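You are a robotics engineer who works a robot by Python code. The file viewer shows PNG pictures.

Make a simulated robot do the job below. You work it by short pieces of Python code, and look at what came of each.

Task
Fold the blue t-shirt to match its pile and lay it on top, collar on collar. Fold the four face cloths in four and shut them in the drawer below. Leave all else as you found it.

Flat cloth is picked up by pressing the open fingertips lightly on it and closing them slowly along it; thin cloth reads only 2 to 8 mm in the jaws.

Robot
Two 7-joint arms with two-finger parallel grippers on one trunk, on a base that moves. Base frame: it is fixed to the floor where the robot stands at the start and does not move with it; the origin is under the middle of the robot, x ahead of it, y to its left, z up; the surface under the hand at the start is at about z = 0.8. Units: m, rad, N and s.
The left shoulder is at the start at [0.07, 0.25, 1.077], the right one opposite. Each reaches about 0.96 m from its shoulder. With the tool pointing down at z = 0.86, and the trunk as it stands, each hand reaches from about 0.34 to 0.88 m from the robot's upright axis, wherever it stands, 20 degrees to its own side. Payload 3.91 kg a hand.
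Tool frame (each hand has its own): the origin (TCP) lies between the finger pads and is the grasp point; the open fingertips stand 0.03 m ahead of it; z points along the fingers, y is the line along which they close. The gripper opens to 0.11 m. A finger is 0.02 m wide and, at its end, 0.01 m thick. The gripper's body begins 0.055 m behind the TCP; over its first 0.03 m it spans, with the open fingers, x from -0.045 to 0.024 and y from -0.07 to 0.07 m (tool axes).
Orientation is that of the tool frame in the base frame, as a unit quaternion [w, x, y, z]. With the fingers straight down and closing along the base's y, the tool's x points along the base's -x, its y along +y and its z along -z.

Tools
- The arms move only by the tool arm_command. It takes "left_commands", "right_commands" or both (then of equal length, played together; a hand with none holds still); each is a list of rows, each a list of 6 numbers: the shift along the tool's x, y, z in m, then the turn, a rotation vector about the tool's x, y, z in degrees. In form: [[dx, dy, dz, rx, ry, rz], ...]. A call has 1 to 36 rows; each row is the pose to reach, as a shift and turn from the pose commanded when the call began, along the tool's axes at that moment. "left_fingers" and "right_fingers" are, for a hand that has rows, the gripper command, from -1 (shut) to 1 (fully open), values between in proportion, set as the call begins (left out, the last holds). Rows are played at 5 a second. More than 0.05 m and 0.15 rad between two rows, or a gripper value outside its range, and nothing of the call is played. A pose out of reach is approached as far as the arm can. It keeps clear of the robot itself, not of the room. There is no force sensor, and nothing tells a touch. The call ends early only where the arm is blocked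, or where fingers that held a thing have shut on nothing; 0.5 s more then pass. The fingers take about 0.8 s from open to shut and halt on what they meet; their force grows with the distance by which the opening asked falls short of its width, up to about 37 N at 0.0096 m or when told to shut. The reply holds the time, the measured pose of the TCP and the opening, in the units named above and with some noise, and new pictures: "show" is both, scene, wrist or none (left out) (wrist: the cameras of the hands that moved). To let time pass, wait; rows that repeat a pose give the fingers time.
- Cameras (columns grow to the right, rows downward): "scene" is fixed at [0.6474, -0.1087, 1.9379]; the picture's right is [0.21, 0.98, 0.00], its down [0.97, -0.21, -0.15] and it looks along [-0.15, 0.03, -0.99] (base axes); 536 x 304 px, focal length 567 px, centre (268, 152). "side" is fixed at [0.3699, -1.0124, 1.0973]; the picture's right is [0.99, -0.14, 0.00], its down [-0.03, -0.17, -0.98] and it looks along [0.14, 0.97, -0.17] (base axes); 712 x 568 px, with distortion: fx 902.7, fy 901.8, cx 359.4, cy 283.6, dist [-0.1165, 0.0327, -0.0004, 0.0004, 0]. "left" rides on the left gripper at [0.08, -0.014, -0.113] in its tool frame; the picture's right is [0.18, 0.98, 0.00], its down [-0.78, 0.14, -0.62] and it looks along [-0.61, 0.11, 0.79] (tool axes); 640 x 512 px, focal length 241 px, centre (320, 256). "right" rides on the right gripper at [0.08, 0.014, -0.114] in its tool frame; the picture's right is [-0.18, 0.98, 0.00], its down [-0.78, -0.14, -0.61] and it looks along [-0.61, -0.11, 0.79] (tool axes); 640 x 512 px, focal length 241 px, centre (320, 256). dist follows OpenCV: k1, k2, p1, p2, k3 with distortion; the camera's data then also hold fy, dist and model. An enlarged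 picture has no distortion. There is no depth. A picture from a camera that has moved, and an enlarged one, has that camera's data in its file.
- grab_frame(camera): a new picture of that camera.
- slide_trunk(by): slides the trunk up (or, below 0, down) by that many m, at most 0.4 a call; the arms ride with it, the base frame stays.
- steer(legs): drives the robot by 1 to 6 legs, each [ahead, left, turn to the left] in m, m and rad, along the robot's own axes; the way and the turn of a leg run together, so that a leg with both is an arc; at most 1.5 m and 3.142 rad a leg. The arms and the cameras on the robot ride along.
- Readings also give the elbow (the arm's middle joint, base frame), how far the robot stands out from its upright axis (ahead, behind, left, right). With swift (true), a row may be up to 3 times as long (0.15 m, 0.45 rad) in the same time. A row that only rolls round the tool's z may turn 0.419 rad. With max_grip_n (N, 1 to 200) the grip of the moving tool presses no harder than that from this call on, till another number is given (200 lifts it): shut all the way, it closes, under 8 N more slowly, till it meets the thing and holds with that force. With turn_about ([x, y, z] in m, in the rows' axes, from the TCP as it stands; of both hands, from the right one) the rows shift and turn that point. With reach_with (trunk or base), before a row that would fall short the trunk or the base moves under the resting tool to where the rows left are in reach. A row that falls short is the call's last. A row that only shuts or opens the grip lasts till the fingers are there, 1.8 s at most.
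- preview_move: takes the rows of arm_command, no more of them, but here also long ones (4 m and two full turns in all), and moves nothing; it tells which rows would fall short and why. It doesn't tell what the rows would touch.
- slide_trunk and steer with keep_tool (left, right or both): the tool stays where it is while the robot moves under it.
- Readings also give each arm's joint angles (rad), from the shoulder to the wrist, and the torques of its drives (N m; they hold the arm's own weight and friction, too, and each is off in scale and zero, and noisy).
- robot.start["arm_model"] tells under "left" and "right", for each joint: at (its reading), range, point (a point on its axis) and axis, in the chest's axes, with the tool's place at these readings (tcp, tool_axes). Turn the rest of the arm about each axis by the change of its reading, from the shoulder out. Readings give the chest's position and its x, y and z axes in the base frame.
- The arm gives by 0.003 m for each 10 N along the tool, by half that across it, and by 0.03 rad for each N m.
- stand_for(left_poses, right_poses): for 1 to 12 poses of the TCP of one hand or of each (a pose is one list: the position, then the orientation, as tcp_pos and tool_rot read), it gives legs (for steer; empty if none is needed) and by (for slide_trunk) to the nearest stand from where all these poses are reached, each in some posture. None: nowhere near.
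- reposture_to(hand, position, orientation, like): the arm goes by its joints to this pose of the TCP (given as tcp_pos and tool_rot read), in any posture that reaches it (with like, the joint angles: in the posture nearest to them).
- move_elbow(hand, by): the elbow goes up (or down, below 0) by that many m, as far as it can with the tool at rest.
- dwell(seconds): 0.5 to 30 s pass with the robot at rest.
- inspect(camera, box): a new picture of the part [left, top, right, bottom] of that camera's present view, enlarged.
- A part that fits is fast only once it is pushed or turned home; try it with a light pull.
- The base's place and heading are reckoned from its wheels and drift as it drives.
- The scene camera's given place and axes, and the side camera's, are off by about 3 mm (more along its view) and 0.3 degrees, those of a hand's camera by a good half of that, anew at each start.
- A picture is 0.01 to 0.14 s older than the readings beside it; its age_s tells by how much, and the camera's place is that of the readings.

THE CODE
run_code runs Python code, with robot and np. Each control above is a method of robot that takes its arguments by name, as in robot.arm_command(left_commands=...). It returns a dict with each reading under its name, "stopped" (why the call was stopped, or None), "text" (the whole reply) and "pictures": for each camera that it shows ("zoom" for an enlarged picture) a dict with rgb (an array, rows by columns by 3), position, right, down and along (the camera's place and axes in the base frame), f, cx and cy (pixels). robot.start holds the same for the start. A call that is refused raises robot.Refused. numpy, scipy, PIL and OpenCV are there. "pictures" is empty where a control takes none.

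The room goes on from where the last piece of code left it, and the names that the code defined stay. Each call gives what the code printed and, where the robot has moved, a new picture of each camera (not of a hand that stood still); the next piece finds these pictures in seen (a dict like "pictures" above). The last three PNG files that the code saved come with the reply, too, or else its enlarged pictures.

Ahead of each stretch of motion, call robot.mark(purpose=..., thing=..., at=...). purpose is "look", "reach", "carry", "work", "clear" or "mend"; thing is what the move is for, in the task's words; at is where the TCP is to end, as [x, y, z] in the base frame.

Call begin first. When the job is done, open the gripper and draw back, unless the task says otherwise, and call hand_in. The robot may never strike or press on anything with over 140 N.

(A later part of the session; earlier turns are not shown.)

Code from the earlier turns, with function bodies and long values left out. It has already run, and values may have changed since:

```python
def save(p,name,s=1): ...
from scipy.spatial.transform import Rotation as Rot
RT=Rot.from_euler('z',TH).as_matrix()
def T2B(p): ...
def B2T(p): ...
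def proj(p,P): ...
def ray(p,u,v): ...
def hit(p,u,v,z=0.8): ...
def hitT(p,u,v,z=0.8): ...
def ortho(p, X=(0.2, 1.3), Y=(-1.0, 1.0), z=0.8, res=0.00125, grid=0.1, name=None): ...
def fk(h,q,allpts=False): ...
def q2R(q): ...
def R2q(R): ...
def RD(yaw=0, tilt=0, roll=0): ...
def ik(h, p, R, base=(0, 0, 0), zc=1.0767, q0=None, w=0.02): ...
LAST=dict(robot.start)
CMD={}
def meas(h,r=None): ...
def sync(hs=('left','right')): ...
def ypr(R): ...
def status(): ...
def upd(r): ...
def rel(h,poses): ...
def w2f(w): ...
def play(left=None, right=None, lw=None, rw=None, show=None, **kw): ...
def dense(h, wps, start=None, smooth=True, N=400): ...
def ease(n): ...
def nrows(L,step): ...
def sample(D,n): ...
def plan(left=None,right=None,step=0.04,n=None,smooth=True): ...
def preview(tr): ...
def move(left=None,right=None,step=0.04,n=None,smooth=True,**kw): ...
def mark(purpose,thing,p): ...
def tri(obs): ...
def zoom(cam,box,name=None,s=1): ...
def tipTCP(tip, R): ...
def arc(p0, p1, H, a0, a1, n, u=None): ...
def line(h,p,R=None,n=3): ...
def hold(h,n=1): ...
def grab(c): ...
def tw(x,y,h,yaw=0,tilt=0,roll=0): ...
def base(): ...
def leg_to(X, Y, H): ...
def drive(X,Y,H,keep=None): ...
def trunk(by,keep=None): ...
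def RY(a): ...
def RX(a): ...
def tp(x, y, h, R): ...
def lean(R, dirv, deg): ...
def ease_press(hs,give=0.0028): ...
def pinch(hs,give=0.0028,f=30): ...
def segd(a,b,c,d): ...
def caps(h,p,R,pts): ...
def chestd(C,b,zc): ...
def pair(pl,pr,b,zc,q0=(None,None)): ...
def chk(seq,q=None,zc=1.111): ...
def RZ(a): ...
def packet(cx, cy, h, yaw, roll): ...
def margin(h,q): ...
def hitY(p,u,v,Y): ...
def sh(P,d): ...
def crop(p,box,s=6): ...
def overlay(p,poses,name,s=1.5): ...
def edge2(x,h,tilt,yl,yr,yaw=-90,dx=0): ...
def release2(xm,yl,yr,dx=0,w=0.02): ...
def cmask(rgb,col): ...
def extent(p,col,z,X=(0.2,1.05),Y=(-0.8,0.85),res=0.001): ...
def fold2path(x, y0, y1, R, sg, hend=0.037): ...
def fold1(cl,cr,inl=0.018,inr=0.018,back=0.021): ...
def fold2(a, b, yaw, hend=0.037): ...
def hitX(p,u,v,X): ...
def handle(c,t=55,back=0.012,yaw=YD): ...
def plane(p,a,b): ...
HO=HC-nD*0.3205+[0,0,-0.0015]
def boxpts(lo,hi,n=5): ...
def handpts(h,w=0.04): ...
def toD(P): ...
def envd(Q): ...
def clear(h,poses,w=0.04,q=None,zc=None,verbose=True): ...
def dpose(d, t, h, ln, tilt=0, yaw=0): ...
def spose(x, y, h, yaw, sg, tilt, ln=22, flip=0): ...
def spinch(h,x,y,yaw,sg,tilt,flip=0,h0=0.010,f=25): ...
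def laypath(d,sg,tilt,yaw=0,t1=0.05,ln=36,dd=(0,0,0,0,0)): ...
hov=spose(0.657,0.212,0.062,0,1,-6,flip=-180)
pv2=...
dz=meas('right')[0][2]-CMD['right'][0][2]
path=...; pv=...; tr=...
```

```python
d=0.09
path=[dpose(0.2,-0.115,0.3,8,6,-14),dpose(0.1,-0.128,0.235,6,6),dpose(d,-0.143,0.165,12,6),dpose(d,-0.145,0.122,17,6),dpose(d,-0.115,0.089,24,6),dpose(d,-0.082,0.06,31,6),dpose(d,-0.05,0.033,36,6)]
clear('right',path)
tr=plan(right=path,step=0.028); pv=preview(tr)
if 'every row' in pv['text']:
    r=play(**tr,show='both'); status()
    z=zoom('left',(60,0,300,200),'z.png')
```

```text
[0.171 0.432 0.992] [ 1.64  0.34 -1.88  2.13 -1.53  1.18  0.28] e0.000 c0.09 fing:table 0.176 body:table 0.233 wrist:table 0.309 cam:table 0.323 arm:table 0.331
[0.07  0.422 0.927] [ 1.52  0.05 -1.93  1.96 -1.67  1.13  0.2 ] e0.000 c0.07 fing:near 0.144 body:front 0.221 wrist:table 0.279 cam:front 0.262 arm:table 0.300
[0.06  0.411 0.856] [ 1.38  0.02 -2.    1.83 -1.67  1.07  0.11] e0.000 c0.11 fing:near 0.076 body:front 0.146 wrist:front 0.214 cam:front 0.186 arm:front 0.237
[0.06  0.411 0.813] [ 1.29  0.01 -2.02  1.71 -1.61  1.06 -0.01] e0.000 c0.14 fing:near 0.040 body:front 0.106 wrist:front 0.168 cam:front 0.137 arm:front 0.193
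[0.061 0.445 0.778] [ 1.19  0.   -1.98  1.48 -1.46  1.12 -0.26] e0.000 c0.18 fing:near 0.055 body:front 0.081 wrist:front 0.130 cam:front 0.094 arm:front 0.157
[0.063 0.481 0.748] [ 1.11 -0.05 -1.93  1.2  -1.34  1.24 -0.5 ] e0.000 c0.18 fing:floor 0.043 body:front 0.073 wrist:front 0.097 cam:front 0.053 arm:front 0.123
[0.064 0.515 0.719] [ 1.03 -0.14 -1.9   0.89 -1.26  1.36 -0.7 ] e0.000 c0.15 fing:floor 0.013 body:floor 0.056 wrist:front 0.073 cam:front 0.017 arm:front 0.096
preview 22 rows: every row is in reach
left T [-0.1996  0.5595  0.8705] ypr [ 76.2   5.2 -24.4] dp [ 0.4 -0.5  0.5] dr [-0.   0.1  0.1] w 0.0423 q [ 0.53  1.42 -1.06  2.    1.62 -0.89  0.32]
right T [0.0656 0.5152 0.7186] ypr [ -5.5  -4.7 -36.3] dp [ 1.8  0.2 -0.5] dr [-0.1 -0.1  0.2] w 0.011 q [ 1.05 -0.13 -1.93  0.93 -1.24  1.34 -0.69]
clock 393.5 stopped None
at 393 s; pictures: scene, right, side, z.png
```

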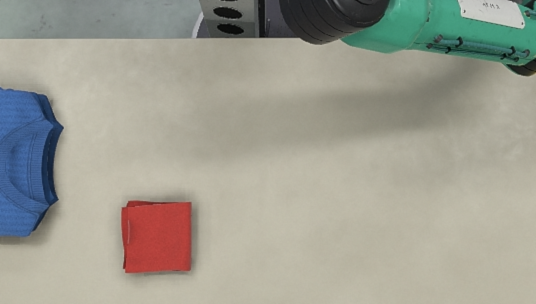

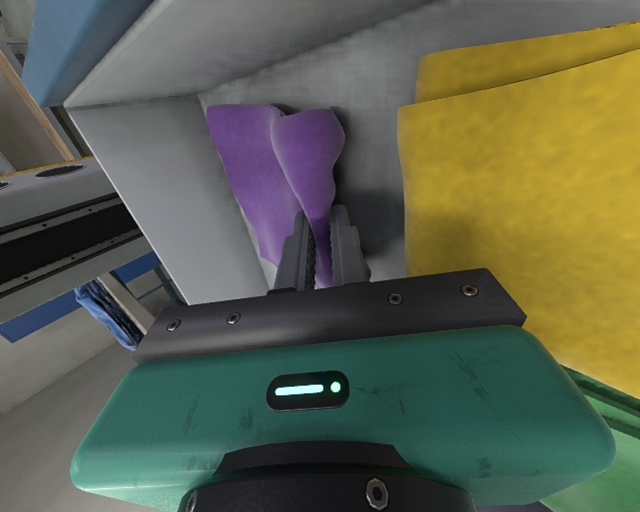

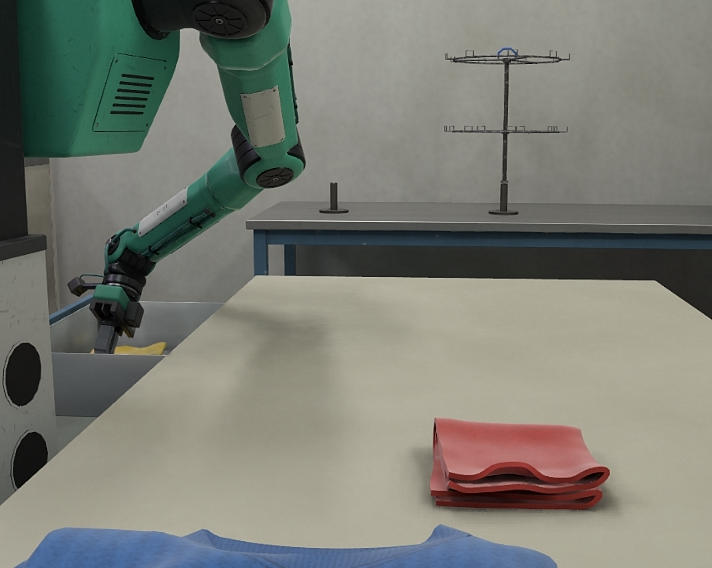

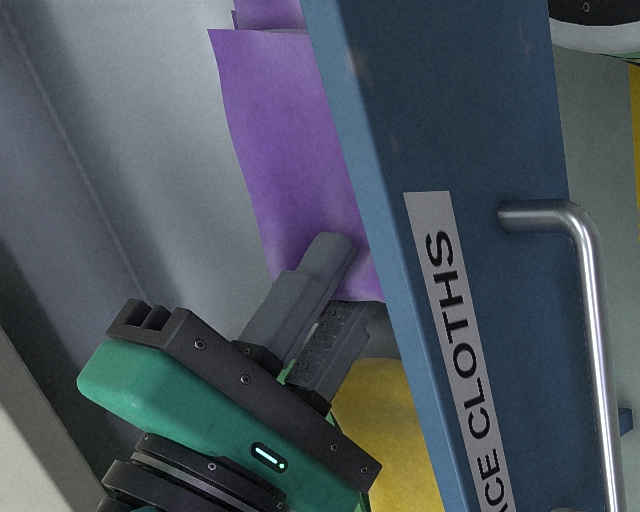

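```python
out=[dpose(d,-0.021,0.064,34,6),dpose(d+0.004,-0.01,0.115,24,4),dpose(0.14,-0.03,0.225,4,0)]
q=clear('right',out)
mark('clear','purple face cloth',out[-1][0])
tr=plan(right=out,step=0.03); pv=preview(tr)
if 'every row' in pv['text']:
    play(right=hold('right',3),rw=0.042)
    r=play(**tr,show='both'); status()
    pr=r['pictures']['right']
    ortho(pr,X=(-0.06,0.34),Y=(0.33,0.8),z=0.68,res=0.0006,grid=0.05,name='or.png')
    z=zoom('right',(90,30,330,222),'z.png')
```

```text
[0.065 0.543 0.751] [ 1.11 -0.15 -1.9   0.9  -1.23  1.37 -0.7 ] e0.000 c0.17 fing:floor 0.045 body:front 0.073 wrist:front 0.096 cam:front 0.052 arm:front 0.121
[0.068 0.549 0.804] [ 1.24 -0.07 -1.92  1.18 -1.33  1.28 -0.51] e0.000 c0.20 fing:front 0.084 body:front 0.094 wrist:front 0.151 cam:front 0.117 arm:front 0.178
[0.111 0.518 0.917] [ 1.5   0.1  -1.91  1.74 -1.63  1.25 -0.07] e0.000 c0.17 fing:table 0.171 body:table 0.202 wrist:table 0.265 cam:front 0.246 arm:table 0.287
preview 10 rows: every row is in reach
left T [-0.1999  0.5596  0.8702] ypr [ 76.2   5.2 -24.4] dp [ 0.1 -0.4  0.2] dr [-0.   0.1  0.1] w 0.0423 q [ 0.53  1.42 -1.06  2.    1.62 -0.89  0.32]
right T [0.1119 0.5179 0.9168] ypr [-2.3  0.2 -3.9] dp [ 1.   0.1 -0.1] dr [ 0.1 -0.2 -0.1] w 0.0418 q [ 1.57  0.09 -1.98  1.77 -1.59  1.18 -0.04]
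clock 396.9 stopped None
at 397 s; pictures: scene, right, side, or.png, z.png
```

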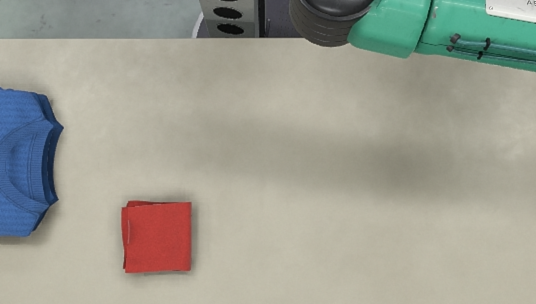

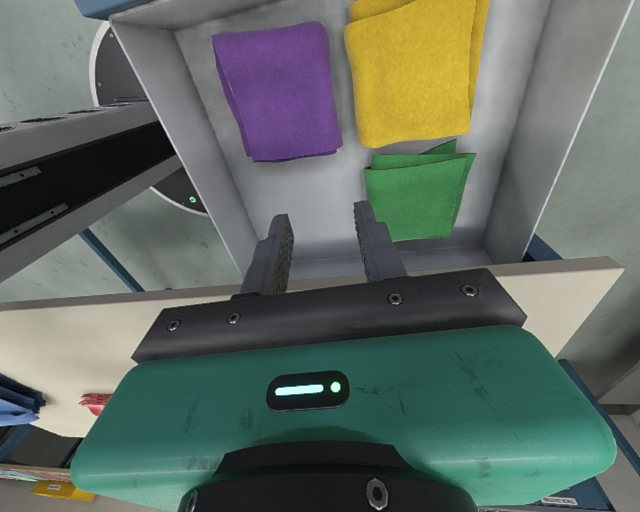

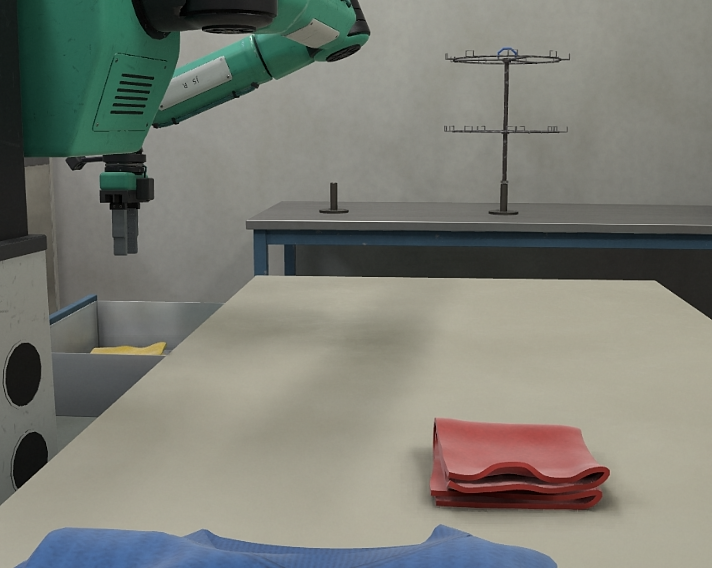

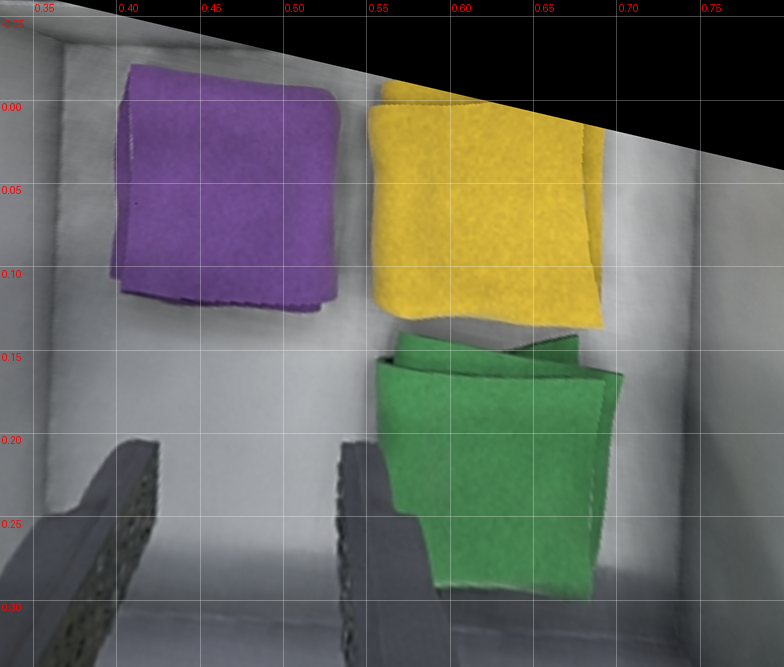

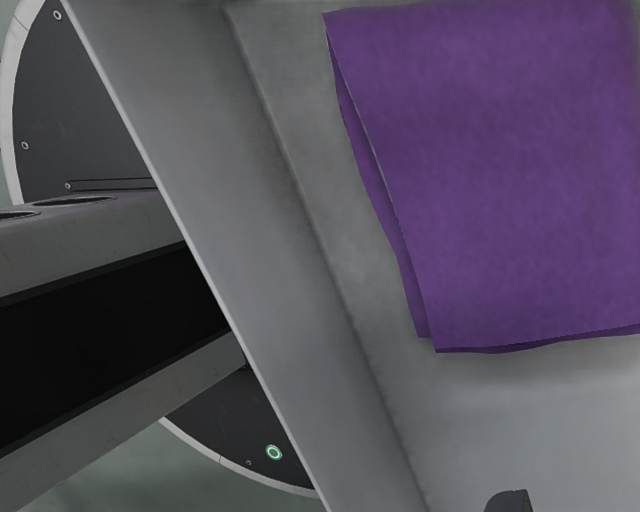

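```python
hov=spose(0.655,-0.15,0.064,-2.6,-1,-6)
path=[tp(0.4,0.48,0.115,RD(-3)),tp(0.65,0.3,0.115,RD(-3)),tp(0.70,0.04,0.105,RX(-10)@RD(-3)),hov]
mark('reach','red face cloth',spose(0.655,-0.17,0.012,-2.6,-1,-6)[0])
tr=plan(right=path,step=0.042); pv=preview(tr)
pv2=preview(plan(right=path+[spose(0.655,-0.185,0.008,-2.6,-1,-6),spose(0.665,-0.215,0.12,-2.6,-1,-6,18),spose(0.73,-0.12,0.17,-2.6,-1,-6,13),spose(0.76,0.1,0.17,-2.6,-1,-6,10)],n=36))
if 'every row' in pv['text'] and 'every row' in pv2['text']:
    r=play(**tr,rw=0.05,show='both'); status()
    pr=r['pictures']['right']
    ortho(pr,X=(0.53,0.78),Y=(-0.34,-0.06),z=0.818,res=0.0004,grid=0.02,name='or.png')
```

```text
preview 28 rows: every row is in reach
preview 36 rows: every row is in reach
left T [-0.199   0.559   0.8709] ypr [ 76.2   5.2 -24.4] dp [ 1.  -1.   0.9] dr [-0.   0.1  0.1] w 0.0423 q [ 0.54  1.42 -1.06  1.99  1.62 -0.9   0.32]
right T [ 0.6539 -0.1392  0.8907] ypr [ -0.4   5.5 -21.9] dp [ 1.5 -0.5 -1. ] dr [0.2 0.  0. ] w 0.0499 q [ 0.87  2.34 -2.32  2.23 -2.36  0.69 -1.45]
clock 403.3 stopped None
at 403 s; pictures: scene, right, side, or.png
```

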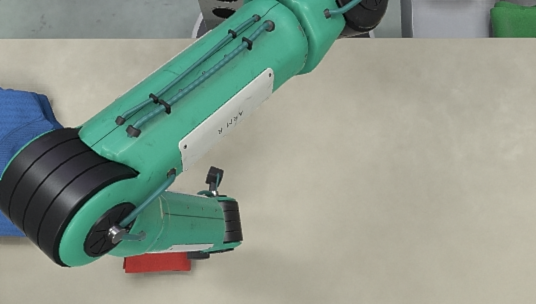

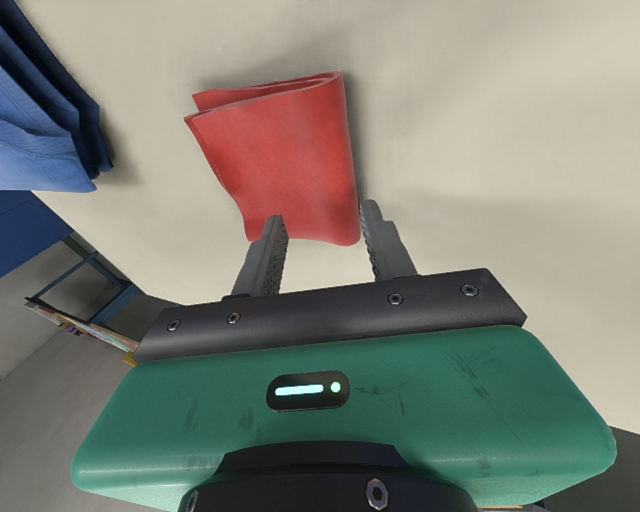

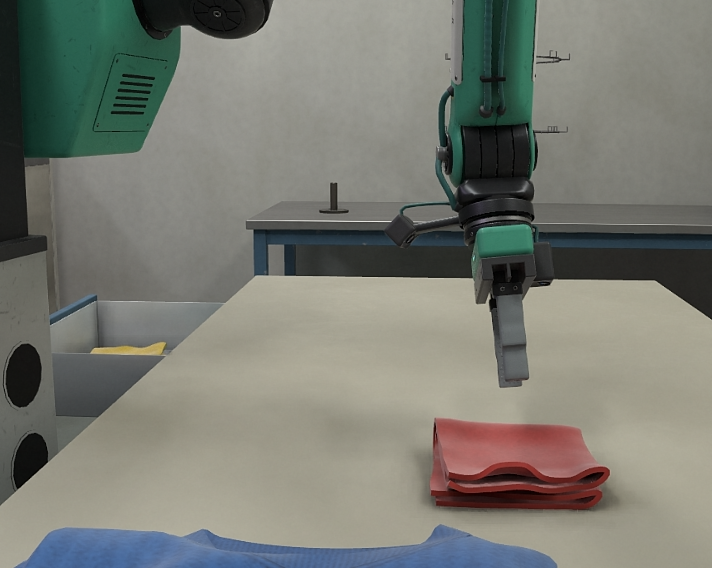

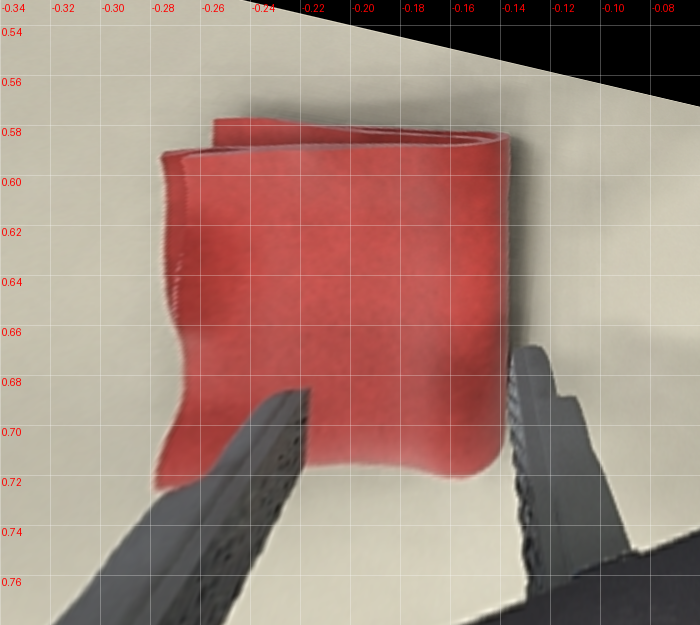

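```python
r=play(right=line('right',*spose(0.649,-0.161,0.011,-1,-1,-6),n=5),show='both'); status()
z=zoom('right',(140,40,440,280),'z.png')
dz=meas('right')[0][2]-CMD['right'][0][2]; print('give',dz)
```

```text
left T [-0.1996  0.5593  0.8706] ypr [ 76.2   5.2 -24.4] dp [ 0.4 -0.7  0.6] dr [-0.   0.1  0.1] w 0.0423 q [ 0.54  1.42 -1.06  1.99  1.62 -0.9   0.32]
right T [ 0.6472 -0.1495  0.8394] ypr [  1.2   5.6 -22. ] dp [1.1 0.3 0.7] dr [ 0.2 -0.  -0.1] w 0.0493 q [ 1.04  2.26 -2.51  2.14 -2.51  0.7  -1.36]
clock 404.7 stopped None
give 0.0007368606680413503
at 405 s; pictures: scene, right, side, z.png
```

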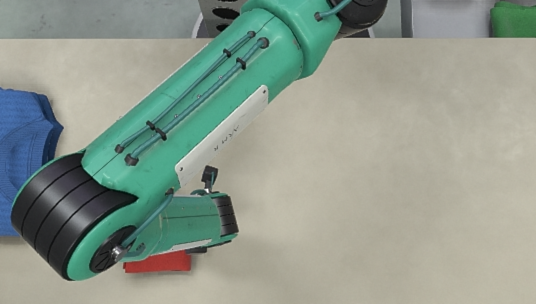

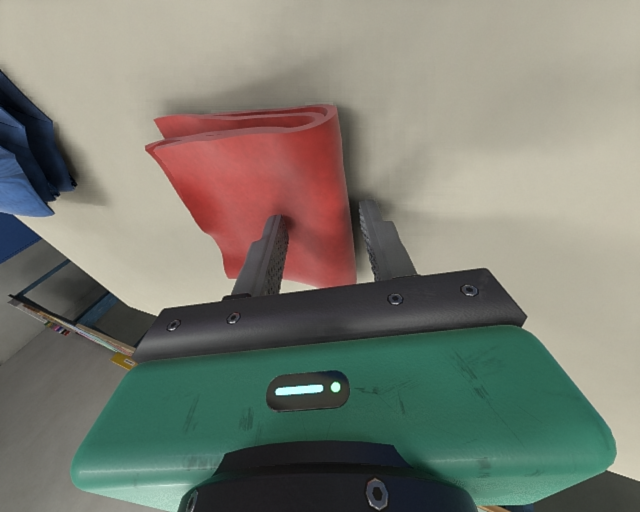

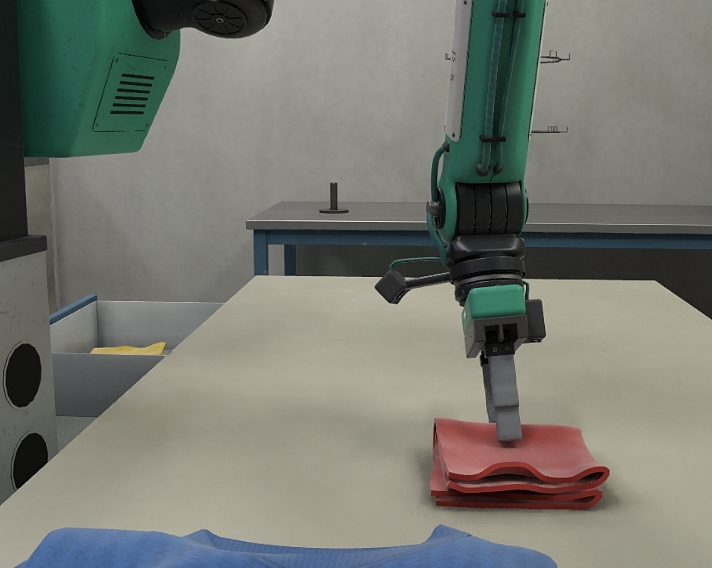

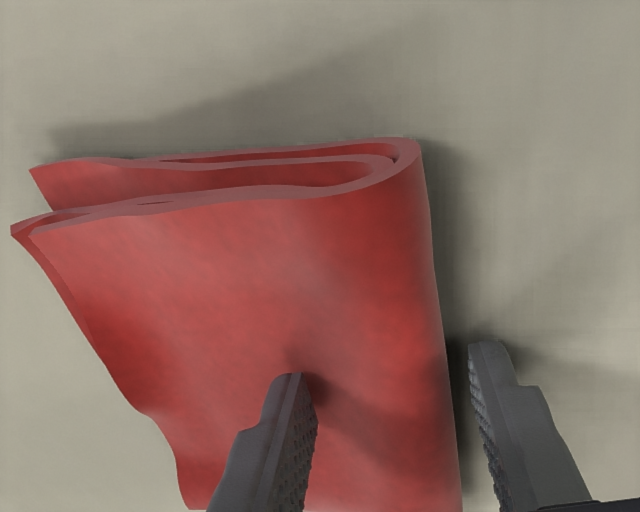

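```python
r=spinch('right',0.649,-0.161,-1,-1,-6,h0=0.006); status()
if LAST['right_grip_width']>0.012:
    mark('carry','red face cloth',dpose(0.24,-0.05,0.033,36,-6)[0])
    S_=lambda x,y,h,ln: spose(x,y,h,-1.5,-1,-6,ln)
    path=[S_(0.65,-0.187,0.05,22),S_(0.66,-0.205,0.122,18),S_(0.72,-0.1,0.168,12),S_(0.745,0.12,0.172,8),S_(0.64,0.35,0.172,6),S_(0.45,0.44,0.172,6)]
    tr=plan(right=path,step=0.036); pv=preview(tr)
    if 'every row' in pv['text']:
        r=play(**tr,show='both'); status()
        z2=zoom('side',(230,130,430,290),'z2.png')
```

```text
w 0.0478
left T [-0.1998  0.5596  0.8708] ypr [ 76.2   5.2 -24.4] dp [ 0.2 -0.4  0.8] dr [-0.   0.1  0.1] w 0.0423 q [ 0.54  1.42 -1.06  1.99  1.62 -0.9   0.32]
right T [ 0.6459 -0.1635  0.8339] ypr [  1.1   5.8 -22.7] dp [ 0.1 -0.7  2.2] dr [-0.5 -0.2 -0.2] w 0.0139 q [ 1.06  2.27 -2.55  2.12 -2.52  0.69 -1.37]
clock 407.4 stopped None
preview 29 rows: every row is in reach
left T [-0.1997  0.5598  0.8707] ypr [ 76.2   5.2 -24.4] dp [ 0.3 -0.2  0.7] dr [-0.   0.1  0.1] w 0.0423 q [ 0.53  1.42 -1.06  1.99  1.62 -0.89  0.32]
right T [0.4483 0.4427 1.0015] ypr [-1.1  6.  -5.9] dp [ 1.4 -0.5 -0.2] dr [ 0.2 -0.  -0.2] w 0.0122 q [-0.93  2.42  0.55  2.24 -1.45  1.   -0.52]
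clock 414.8 stopped None
at 415 s; pictures: scene, right, side, z2.png
```

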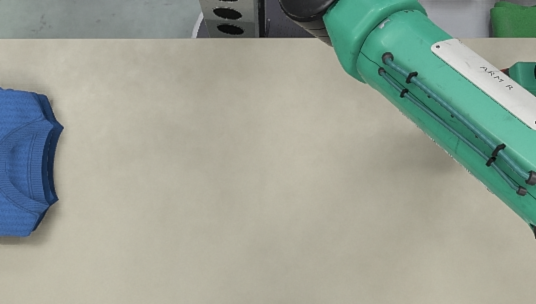

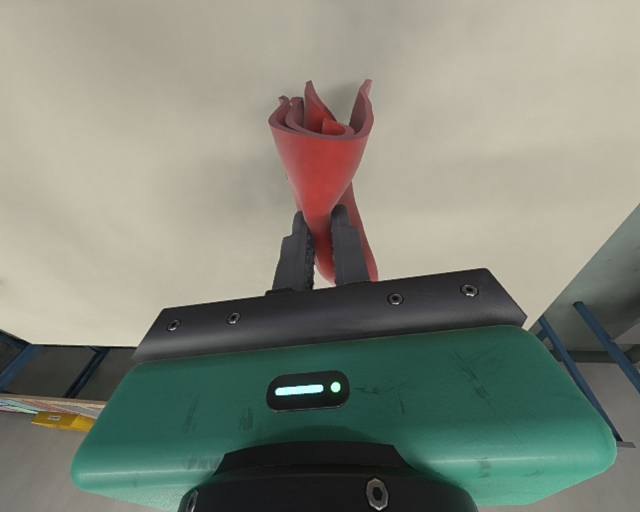

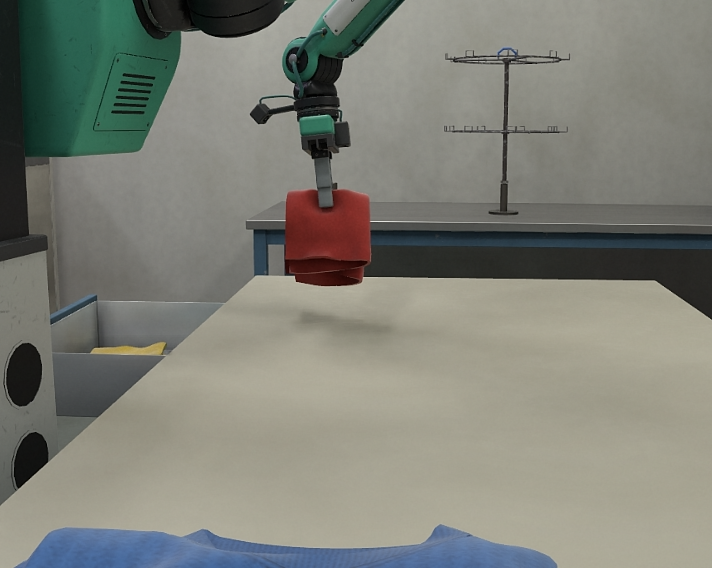

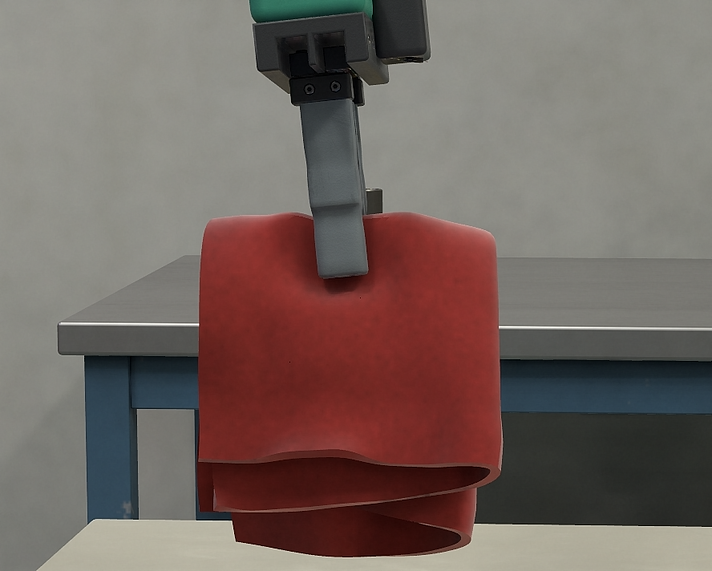

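```python
d=0.238
path=[dpose(0.33,-0.115,0.31,6,-6),dpose(0.222,-0.128,0.25,6,-6),dpose(0.222,-0.143,0.168,12,-6),dpose(d-0.003,-0.145,0.124,17,-6),dpose(d,-0.114,0.09,24,-6),dpose(d,-0.08,0.06,31,-6),dpose(d,-0.046,0.033,36,-6)]
out=[dpose(d,-0.018,0.064,34,-6),dpose(d-0.008,-0.008,0.115,24,-4),dpose(0.215,-0.02,0.225,4,0)]
clear('right',path+out)
tr=plan(right=path,step=0.028); pv=preview(tr); print(B2T(LAST['right_elbow']))
pv2=preview(plan(right=path+out,n=36))
```

```text
[0.294 0.427 1.002] [-1.12  2.54  0.89  2.32 -1.47  1.02 -0.18] e0.043 c0.10 fing:table 0.168 body:table 0.246 wrist:table 0.318 cam:table 0.296 arm:table 0.352
[0.186 0.418 0.942] [-1.12  2.54  0.82  2.39 -1.57  0.73 -0.1 ] e0.152 c0.08 fing:table 0.129 body:table 0.198 wrist:table 0.272 cam:front 0.273 arm:table 0.335
[0.185 0.406 0.859] [-1.12  2.54  0.64  2.37 -1.59  0.57 -0.17] e0.204 c0.11 fing:table 0.071 body:table 0.111 wrist:table 0.186 cam:front 0.193 arm:table 0.293
[0.198 0.406 0.815] [-1.12  2.54  0.55  2.34 -1.54  0.51 -0.27] e0.228 c0.12 fing:near 0.041 body:table 0.058 wrist:table 0.135 cam:front 0.161 arm:table 0.272
[0.203 0.44  0.779] [-1.12  2.54  0.51  2.27 -1.38  0.49 -0.45] e0.262 c0.16 fing:table 0.051 body:table 0.026 wrist:table 0.092 cam:front 0.135 arm:table 0.261
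[0.204 0.477 0.748] [-1.12  2.54  0.5   2.2  -1.23  0.49 -0.61] e0.300 c0.18 fing:floor 0.043 body:table 0.025 wrist:table 0.056 cam:front 0.118 arm:table 0.255
[0.206 0.514 0.719] [-1.12  2.54  0.48  2.15 -1.14  0.49 -0.71] e0.336 c0.21 fing:floor 0.013 body:table 0.025 wrist:table 0.034 cam:floor 0.109 arm:table 0.252
[0.207 0.541 0.751] [-1.12  2.54  0.53  2.12 -1.13  0.52 -0.71] e0.318 c0.22 fing:floor 0.045 body:table 0.025 wrist:table 0.055 cam:front 0.118 arm:table 0.263
[0.2   0.546 0.804] [-1.12  2.54  0.6   2.13 -1.23  0.53 -0.6 ] e0.271 c0.21 fing:table 0.059 body:table 0.042 wrist:table 0.116 cam:front 0.150 arm:table 0.280
[0.186 0.525 0.917] [-1.12  2.54  0.77  2.21 -1.52  0.59 -0.28] e0.176 c0.18 fing:table 0.113 body:table 0.171 wrist:table 0.243 cam:table 0.263 arm:table 0.322
preview 23 rows: right hand would fall short: row 6, 7, 8, 9, 10, 11, 12, 13, 14, 15, 16, 17, 18, 19, 20, 21, 22, 23 (row 6: joint 1, 2 at its end (1 is at the shoulder); short by 0.022 m and 0.0 rad; another posture of the arm reaches the last pose; with reach_with the robot looks for a place from which the rows are in reach)
[0.6627 0.3023 1.432 ]
preview 36 rows: right hand would fall short: row 6, 7, 8, 9, 10, 11, 12, 13, 14, 15, 16, 17, 18, 19, 20, 21, 22, 23, 24, 25, 26, 27, 28, 29, 30, 31, 32, 33, 34, 35, 36 (row 6: joint 1, 2 at its end (1 is at the shoulder); short by 0.004 m and 0.0 rad; another posture of the arm reaches the last pose; with reach_with the robot looks for a place from which the rows are in reach)
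at 415 s; pictures: scene, side
```

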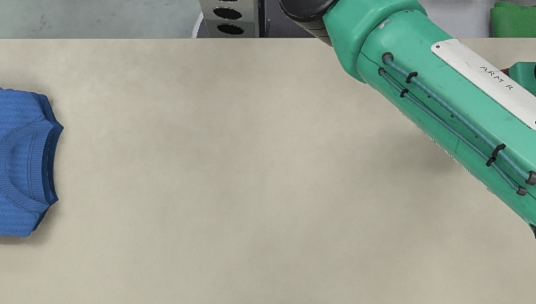

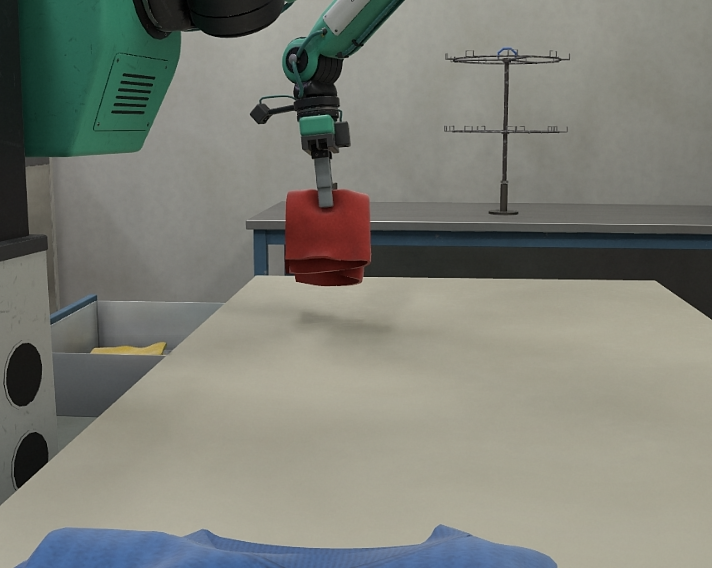

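```python
q0=np.array(LAST['right_joint angles']); b=tuple(base()); zc=LAST['chest position'][2]; Rb=RZ(b[2]); o=np.array([b[0],b[1],zc])
def sim(q1):
    out=[]
    for u in np.linspace(0,1,9):
        P,A=fk('right',q0+(q1-q0)*u); P=Rb@P+o; A=Rb@A
        out.append((P.round(3).tolist(),round(float(np.degrees(np.arccos(-A[2,2]))),0)))
    return out
for tgt in (CMD['right'],dpose(0.42,-0.11,0.32,6,-6),dpose(0.33,-0.115,0.32,6,-6)):
    for seed in ([1.7,0.9,-2.0,2.2,-1.6,1.15,-0.2],[2.0,0.8,-2.4,2.2,-1.5,1.0,-0.4]):
        q1,e,er,_=ik('right',*tgt,b,zc,q0=np.array(seed)); print(tgt[0].round(3),q1.round(2),round(e,4)); print('   ',sim(q1))
```

```text
[0.447 0.443 1.002] [ 1.81  0.96 -2.07  2.22 -1.61  1.39 -0.52] 0.0
    [([0.449, 0.438, 1.004], 8.0), ([0.565, 0.417, 1.044], 10.0), ([0.627, 0.375, 1.052], 7.0), ([0.636, 0.346, 1.027], 1.0), ([0.602, 0.349, 0.993], 9.0), ([0.543, 0.373, 0.972], 15.0), ([0.483, 0.402, 0.969], 16.0), ([0.445, 0.425, 0.979], 11.0), ([0.447, 0.443, 1.002], 8.0)]
[0.447 0.443 1.002] [ 2.1   0.81 -2.44  2.22 -1.5   1.13 -0.52] 0.0
    [([0.449, 0.438, 1.004], 8.0), ([0.57, 0.414, 1.043], 8.0), ([0.625, 0.37, 1.042], 2.0), ([0.615, 0.351, 1.008], 8.0), ([0.557, 0.366, 0.975], 19.0), ([0.48, 0.396, 0.962], 25.0), ([0.417, 0.417, 0.965], 24.0), ([0.401, 0.429, 0.975], 14.0), ([0.447, 0.443, 1.002], 8.0)]
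[0.384 0.428 1.012] [ 1.8   0.82 -2.04  2.28 -1.57  1.38 -0.31] 0.0
    [([0.449, 0.438, 1.004], 8.0), ([0.56, 0.414, 1.042], 9.0), ([0.614, 0.373, 1.046], 5.0), ([0.61, 0.35, 1.02], 4.0), ([0.561, 0.358, 0.99], 14.0), ([0.49, 0.383, 0.977], 20.0), ([0.421, 0.405, 0.982], 21.0), ([0.38, 0.417, 0.994], 13.0), ([0.384, 0.428, 1.012], 8.0)]
[0.384 0.428 1.012] [ 2.07  0.68 -2.36  2.28 -1.46  1.11 -0.32] 0.0
    [([0.449, 0.438, 1.004], 8.0), ([0.564, 0.412, 1.042], 7.0), ([0.609, 0.372, 1.038], 1.0), ([0.587, 0.359, 1.006], 12.0), ([0.516, 0.379, 0.981], 24.0), ([0.428, 0.405, 0.979], 31.0), ([0.358, 0.416, 0.988], 28.0), ([0.338, 0.417, 0.994], 17.0), ([0.384, 0.428, 1.012], 8.0)]
[0.294 0.427 1.012] [ 1.77  0.56 -1.98  2.25 -1.52  1.34 -0.09] 0.0
    [([0.449, 0.438, 1.004], 8.0), ([0.558, 0.414, 1.039], 7.0), ([0.603, 0.376, 1.035], 1.0), ([0.584, 0.362, 1.005], 11.0), ([0.516, 0.38, 0.98], 22.0), ([0.424, 0.408, 0.978], 29.0), ([0.339, 0.422, 0.992], 28.0), ([0.289, 0.422, 1.003], 18.0), ([0.294, 0.427, 1.012], 8.0)]
[0.294 0.427 1.012] [ 2.01  0.43 -2.24  2.25 -1.41  1.08 -0.12] 0.0
    [([0.449, 0.438, 1.004], 8.0), ([0.56, 0.414, 1.039], 5.0), ([0.595, 0.379, 1.031], 5.0), ([0.559, 0.377, 1.0], 19.0), ([0.471, 0.405, 0.984], 32.0), ([0.364, 0.428, 0.995], 38.0), ([0.279, 0.427, 1.01], 35.0), ([0.25, 0.415, 1.01], 21.0), ([0.294, 0.427, 1.012], 8.0)]
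at 415 s; pictures: none, as the robot has not moved
```

```python
tgt=dpose(0.42,-0.11,0.325,6,-6)
qb=Rot.from_matrix(RT@tgt[1]).as_quat(); qb=[float(qb[3]),*map(float,qb[:3])]
pm,Rm=meas('right'); chkq=Rot.from_matrix(RT@Rm).as_quat(); print(np.round([chkq[3],*chkq[:3]],3),LAST['right_tool_rot'])
mark('mend','red face cloth',tgt[0])
try:
    r=upd(robot.reposture_to(hand='right',position=[float(x) for x in T2B(tgt[0])],orientation=qb,like=[1.75,0.85,-1.98,2.28,-1.58,1.4,-0.31])); sync(['right']); status(); print(r['text'][-300:])
    z2=zoom('side',(190,130,390,290),'z2.png')
except robot.Refused as e: print('refused',e)
```

```text
[ 0.046  0.12   0.99  -0.057] [0.046, 0.12, 0.99, -0.057]
left T [-0.1997  0.5598  0.8704] ypr [ 76.2   5.2 -24.4] dp [ 0.3 -0.2  0.4] dr [-0.   0.1  0.1] w 0.0423 q [ 0.54  1.42 -1.08  1.99  1.62 -0.89  0.32]
right T [0.385  0.4293 1.0166] ypr [-1.6  6.  -6.2] dp [0. 0. 0.] dr [0. 0. 0.] w 0.0122 q [ 1.72  0.86 -1.93  2.3  -1.59  1.46 -0.3 ]
clock 421.7 stopped None
0.1]
right_elbow: [0.7501, 0.1558, 1.2972]
trunk travel left (down, up): [-0.696, 0.244]
robot x, y, heading: [0.1198, 0.052, 1.169]
stands out: [0.46, 0.29, 0.72, 0.62]
chest position: [0.1185, 0.0559, 1.262]
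chest axes: [[0.3927, 0.9196, -0.0029], [-0.9196, 0.3927, -0.0007], [0.0005, 0.0029, 1.0]]
at 422 s; pictures: scene, right, side, z2.png
```

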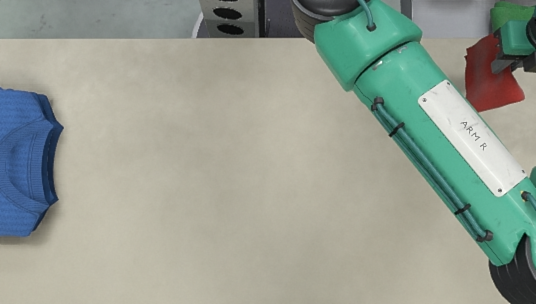

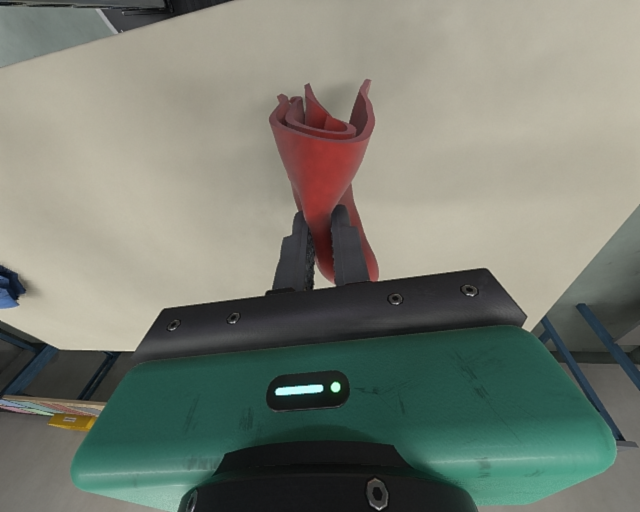

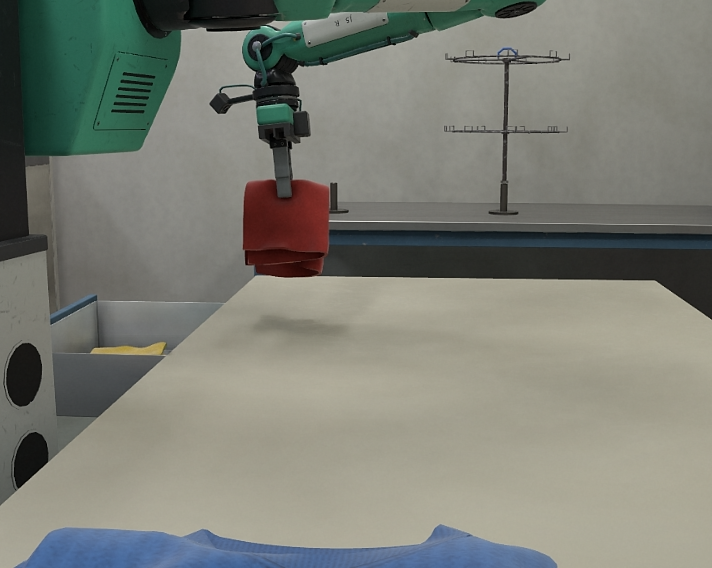

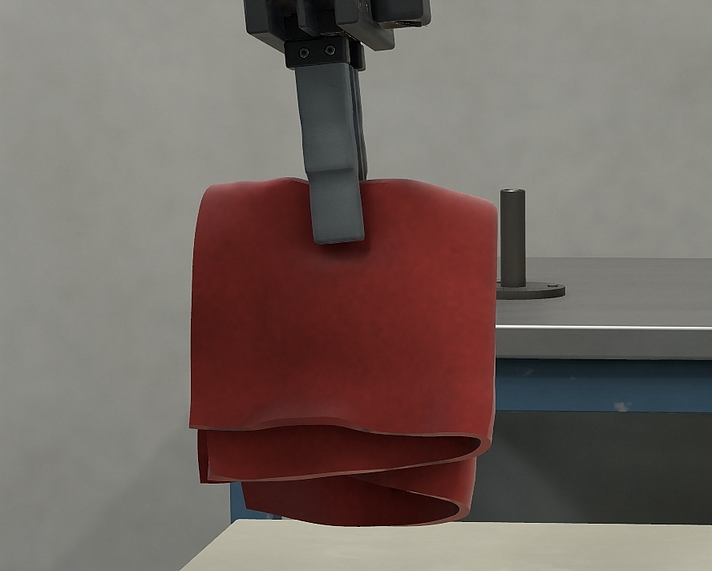

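```python
d=0.238
path=[dpose(0.3,-0.11,0.305,5,-6),dpose(0.222,-0.118,0.245,4,-6),dpose(0.222,-0.138,0.168,10,-6),dpose(d-0.003,-0.144,0.124,17,-6),dpose(d,-0.114,0.09,24,-6),dpose(d,-0.08,0.06,31,-6),dpose(d,-0.046,0.033,36,-6)]
mark('carry','red face cloth',path[-1][0])
tr=plan(right=path,step=0.028); pv=preview(tr)
if 'every row' in pv['text']:
    r=play(**tr,show='both'); status()
    z=zoom('left',(40,0,280,200),'z.png')
```

```text
preview 20 rows: every row is in reach
left T [-0.1999  0.5597  0.8707] ypr [ 76.2   5.2 -24.4] dp [ 0.1 -0.3  0.7] dr [-0.   0.1  0.1] w 0.0423 q [ 0.55  1.43 -1.07  2.    1.62 -0.89  0.32]
right T [0.2056 0.5131 0.7195] ypr [  1.3   4.9 -35.8] dp [-0.  -0.5  0.4] dr [ 0.3 -0.1 -0. ] w 0.0116 q [ 1.12  0.09 -1.98  1.14 -1.36  1.44 -0.7 ]
clock 427.3 stopped None
at 427 s; pictures: scene, right, side, z.png
```

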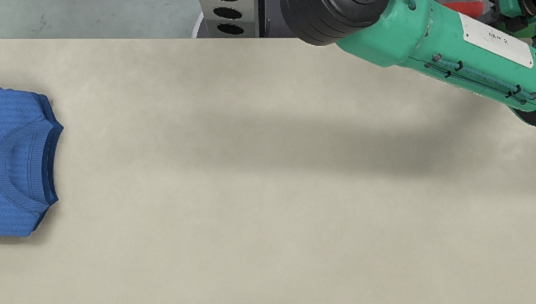

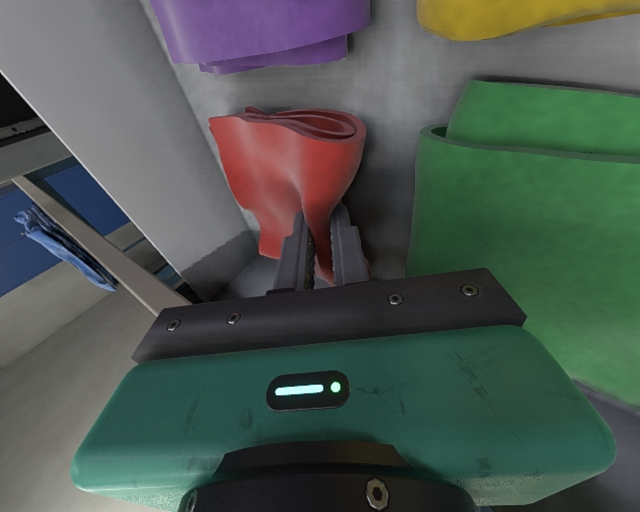

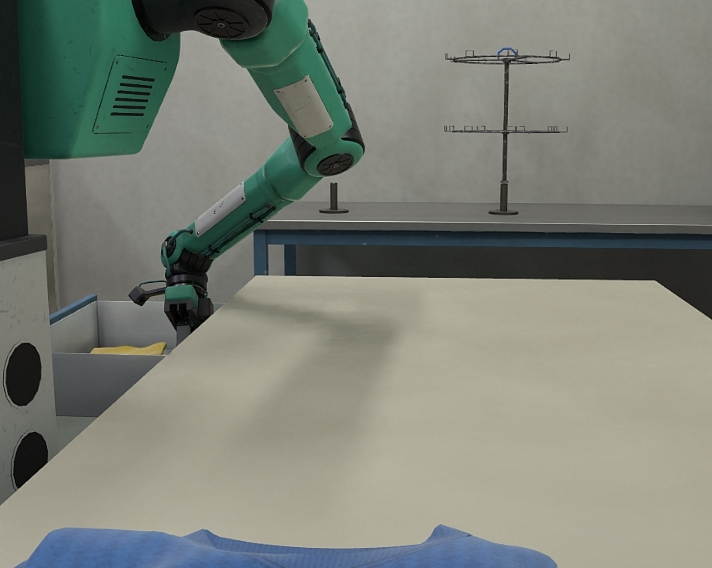

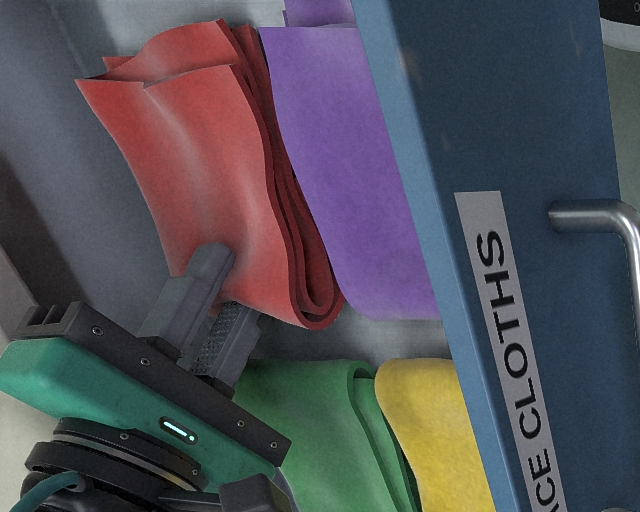

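```python
out=[dpose(d,-0.018,0.064,34,-6),dpose(d-0.008,-0.008,0.115,24,-4),dpose(0.205,-0.02,0.235,2,0)]
mark('clear','red face cloth',out[-1][0])
tr=plan(right=out,step=0.03); pv=preview(tr)
if 'every row' in pv['text']:
    play(right=hold('right',3),rw=0.042)
    r=play(**tr,show='both'); status()
    pr=r['pictures']['right']
    ortho(pr,X=(-0.06,0.34),Y=(0.33,0.8),z=0.68,res=0.0006,grid=0.05,name='or.png')
    z=zoom('right',(170,0,510,272),'z.png')
    z=zoom('left',(40,0,280,240),'z2.png')
```

```text
preview 10 rows: every row is in reach
left T [-0.1999  0.5598  0.8706] ypr [ 76.2   5.2 -24.4] dp [ 0.1 -0.2  0.6] dr [-0.   0.1  0.1] w 0.0423 q [ 0.54  1.42 -1.08  1.99  1.62 -0.89  0.32]
right T [0.1756 0.5234 0.9274] ypr [-2.2  0.  -2.2] dp [-0.5 -0.8  0.4] dr [-0.2 -0.   0. ] w 0.0418 q [ 1.53  0.27 -1.91  1.88 -1.68  1.25 -0.09]
clock 431.2 stopped None
at 431 s; pictures: scene, right, side, or.png, z.png, z2.png
```

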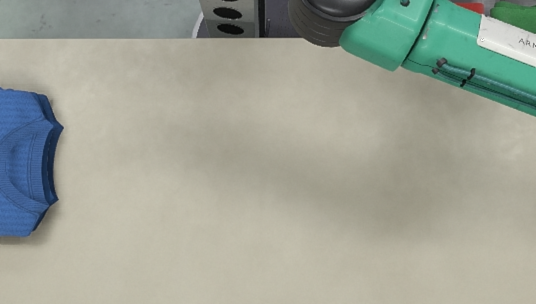

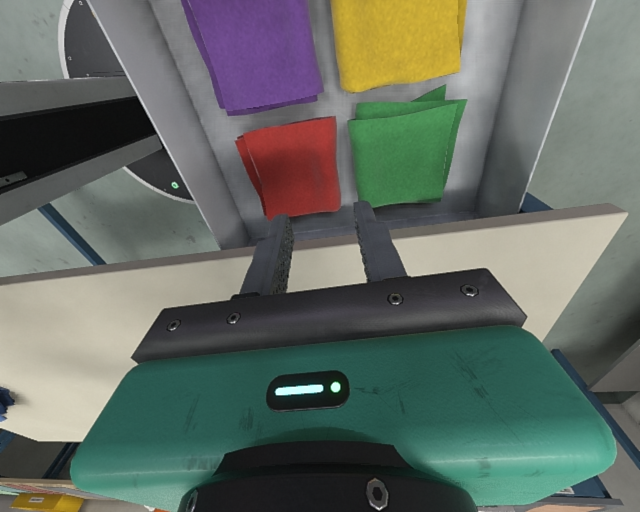

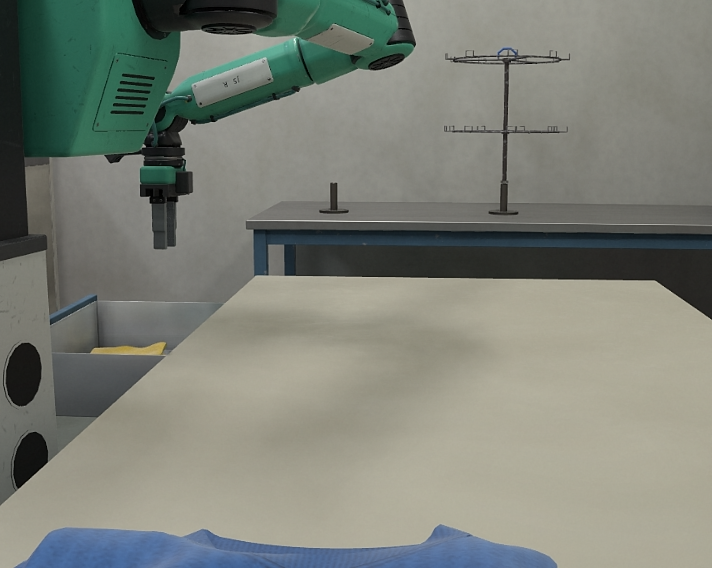

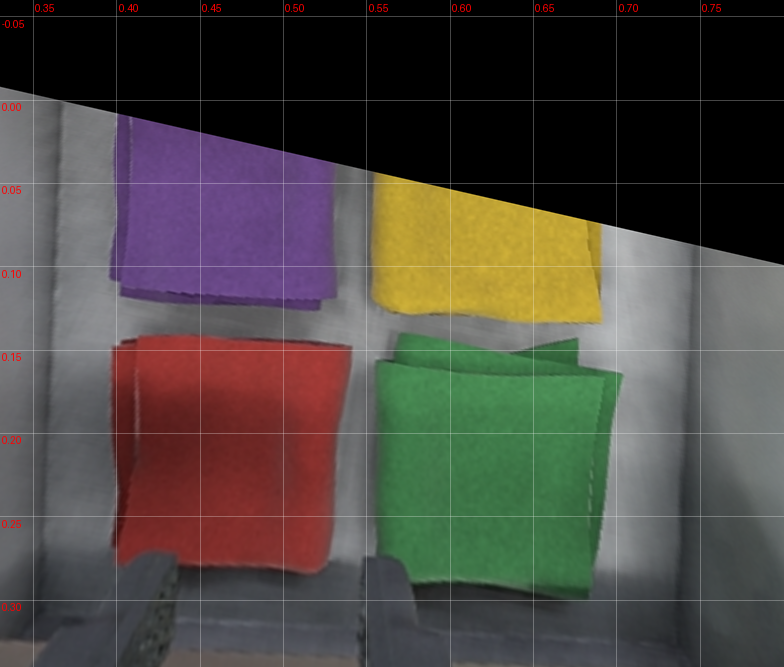

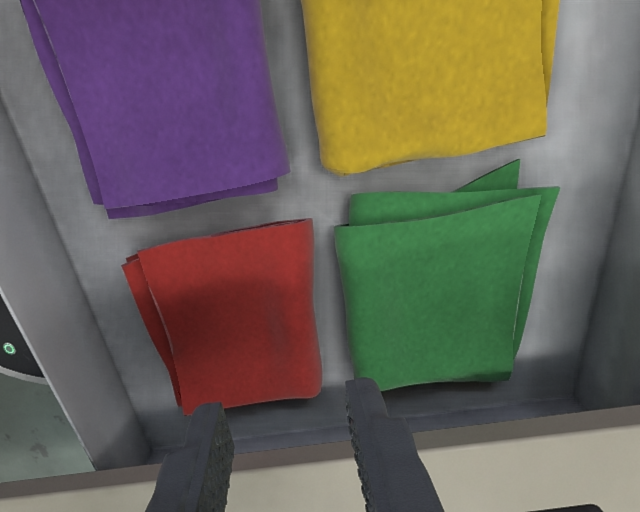

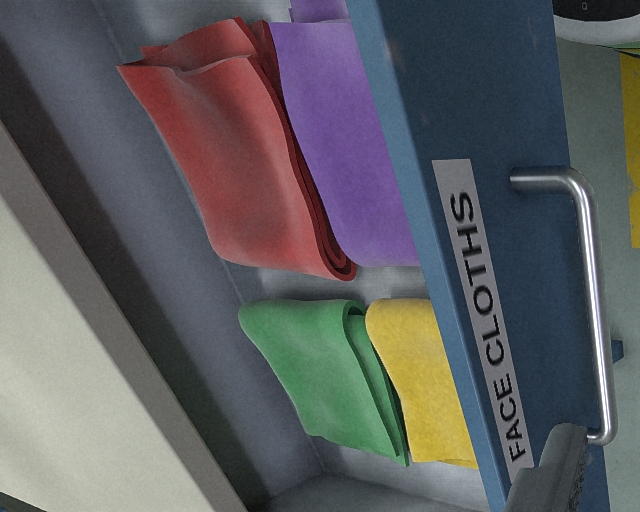

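```python
pl=grab('left'); 
print('bar',hitT(pl,287,120,0.708).round(4),hitT(pl,294,185,0.708).round(4),'expected',HO.round(4))
go=handle(HO,back=0.008)
mark('reach','drawer',go[0])
tr=plan(left=[handle(HO,back=0.07),handle(HO,back=0.04),go],right=[tp(0.46,0.47,0.16,RD(-10))],step=0.028); pv=preview(tr)
overlay(pl,[(go,0.034)],'ov.png')
```

```text
bar [-0.087   0.5189  0.708 ] [-0.0836  0.5948  0.708 ] expected [-0.0862  0.5555  0.7075]
preview 13 rows: every row is in reach
at 431 s; pictures: scene, side, ov.png
```

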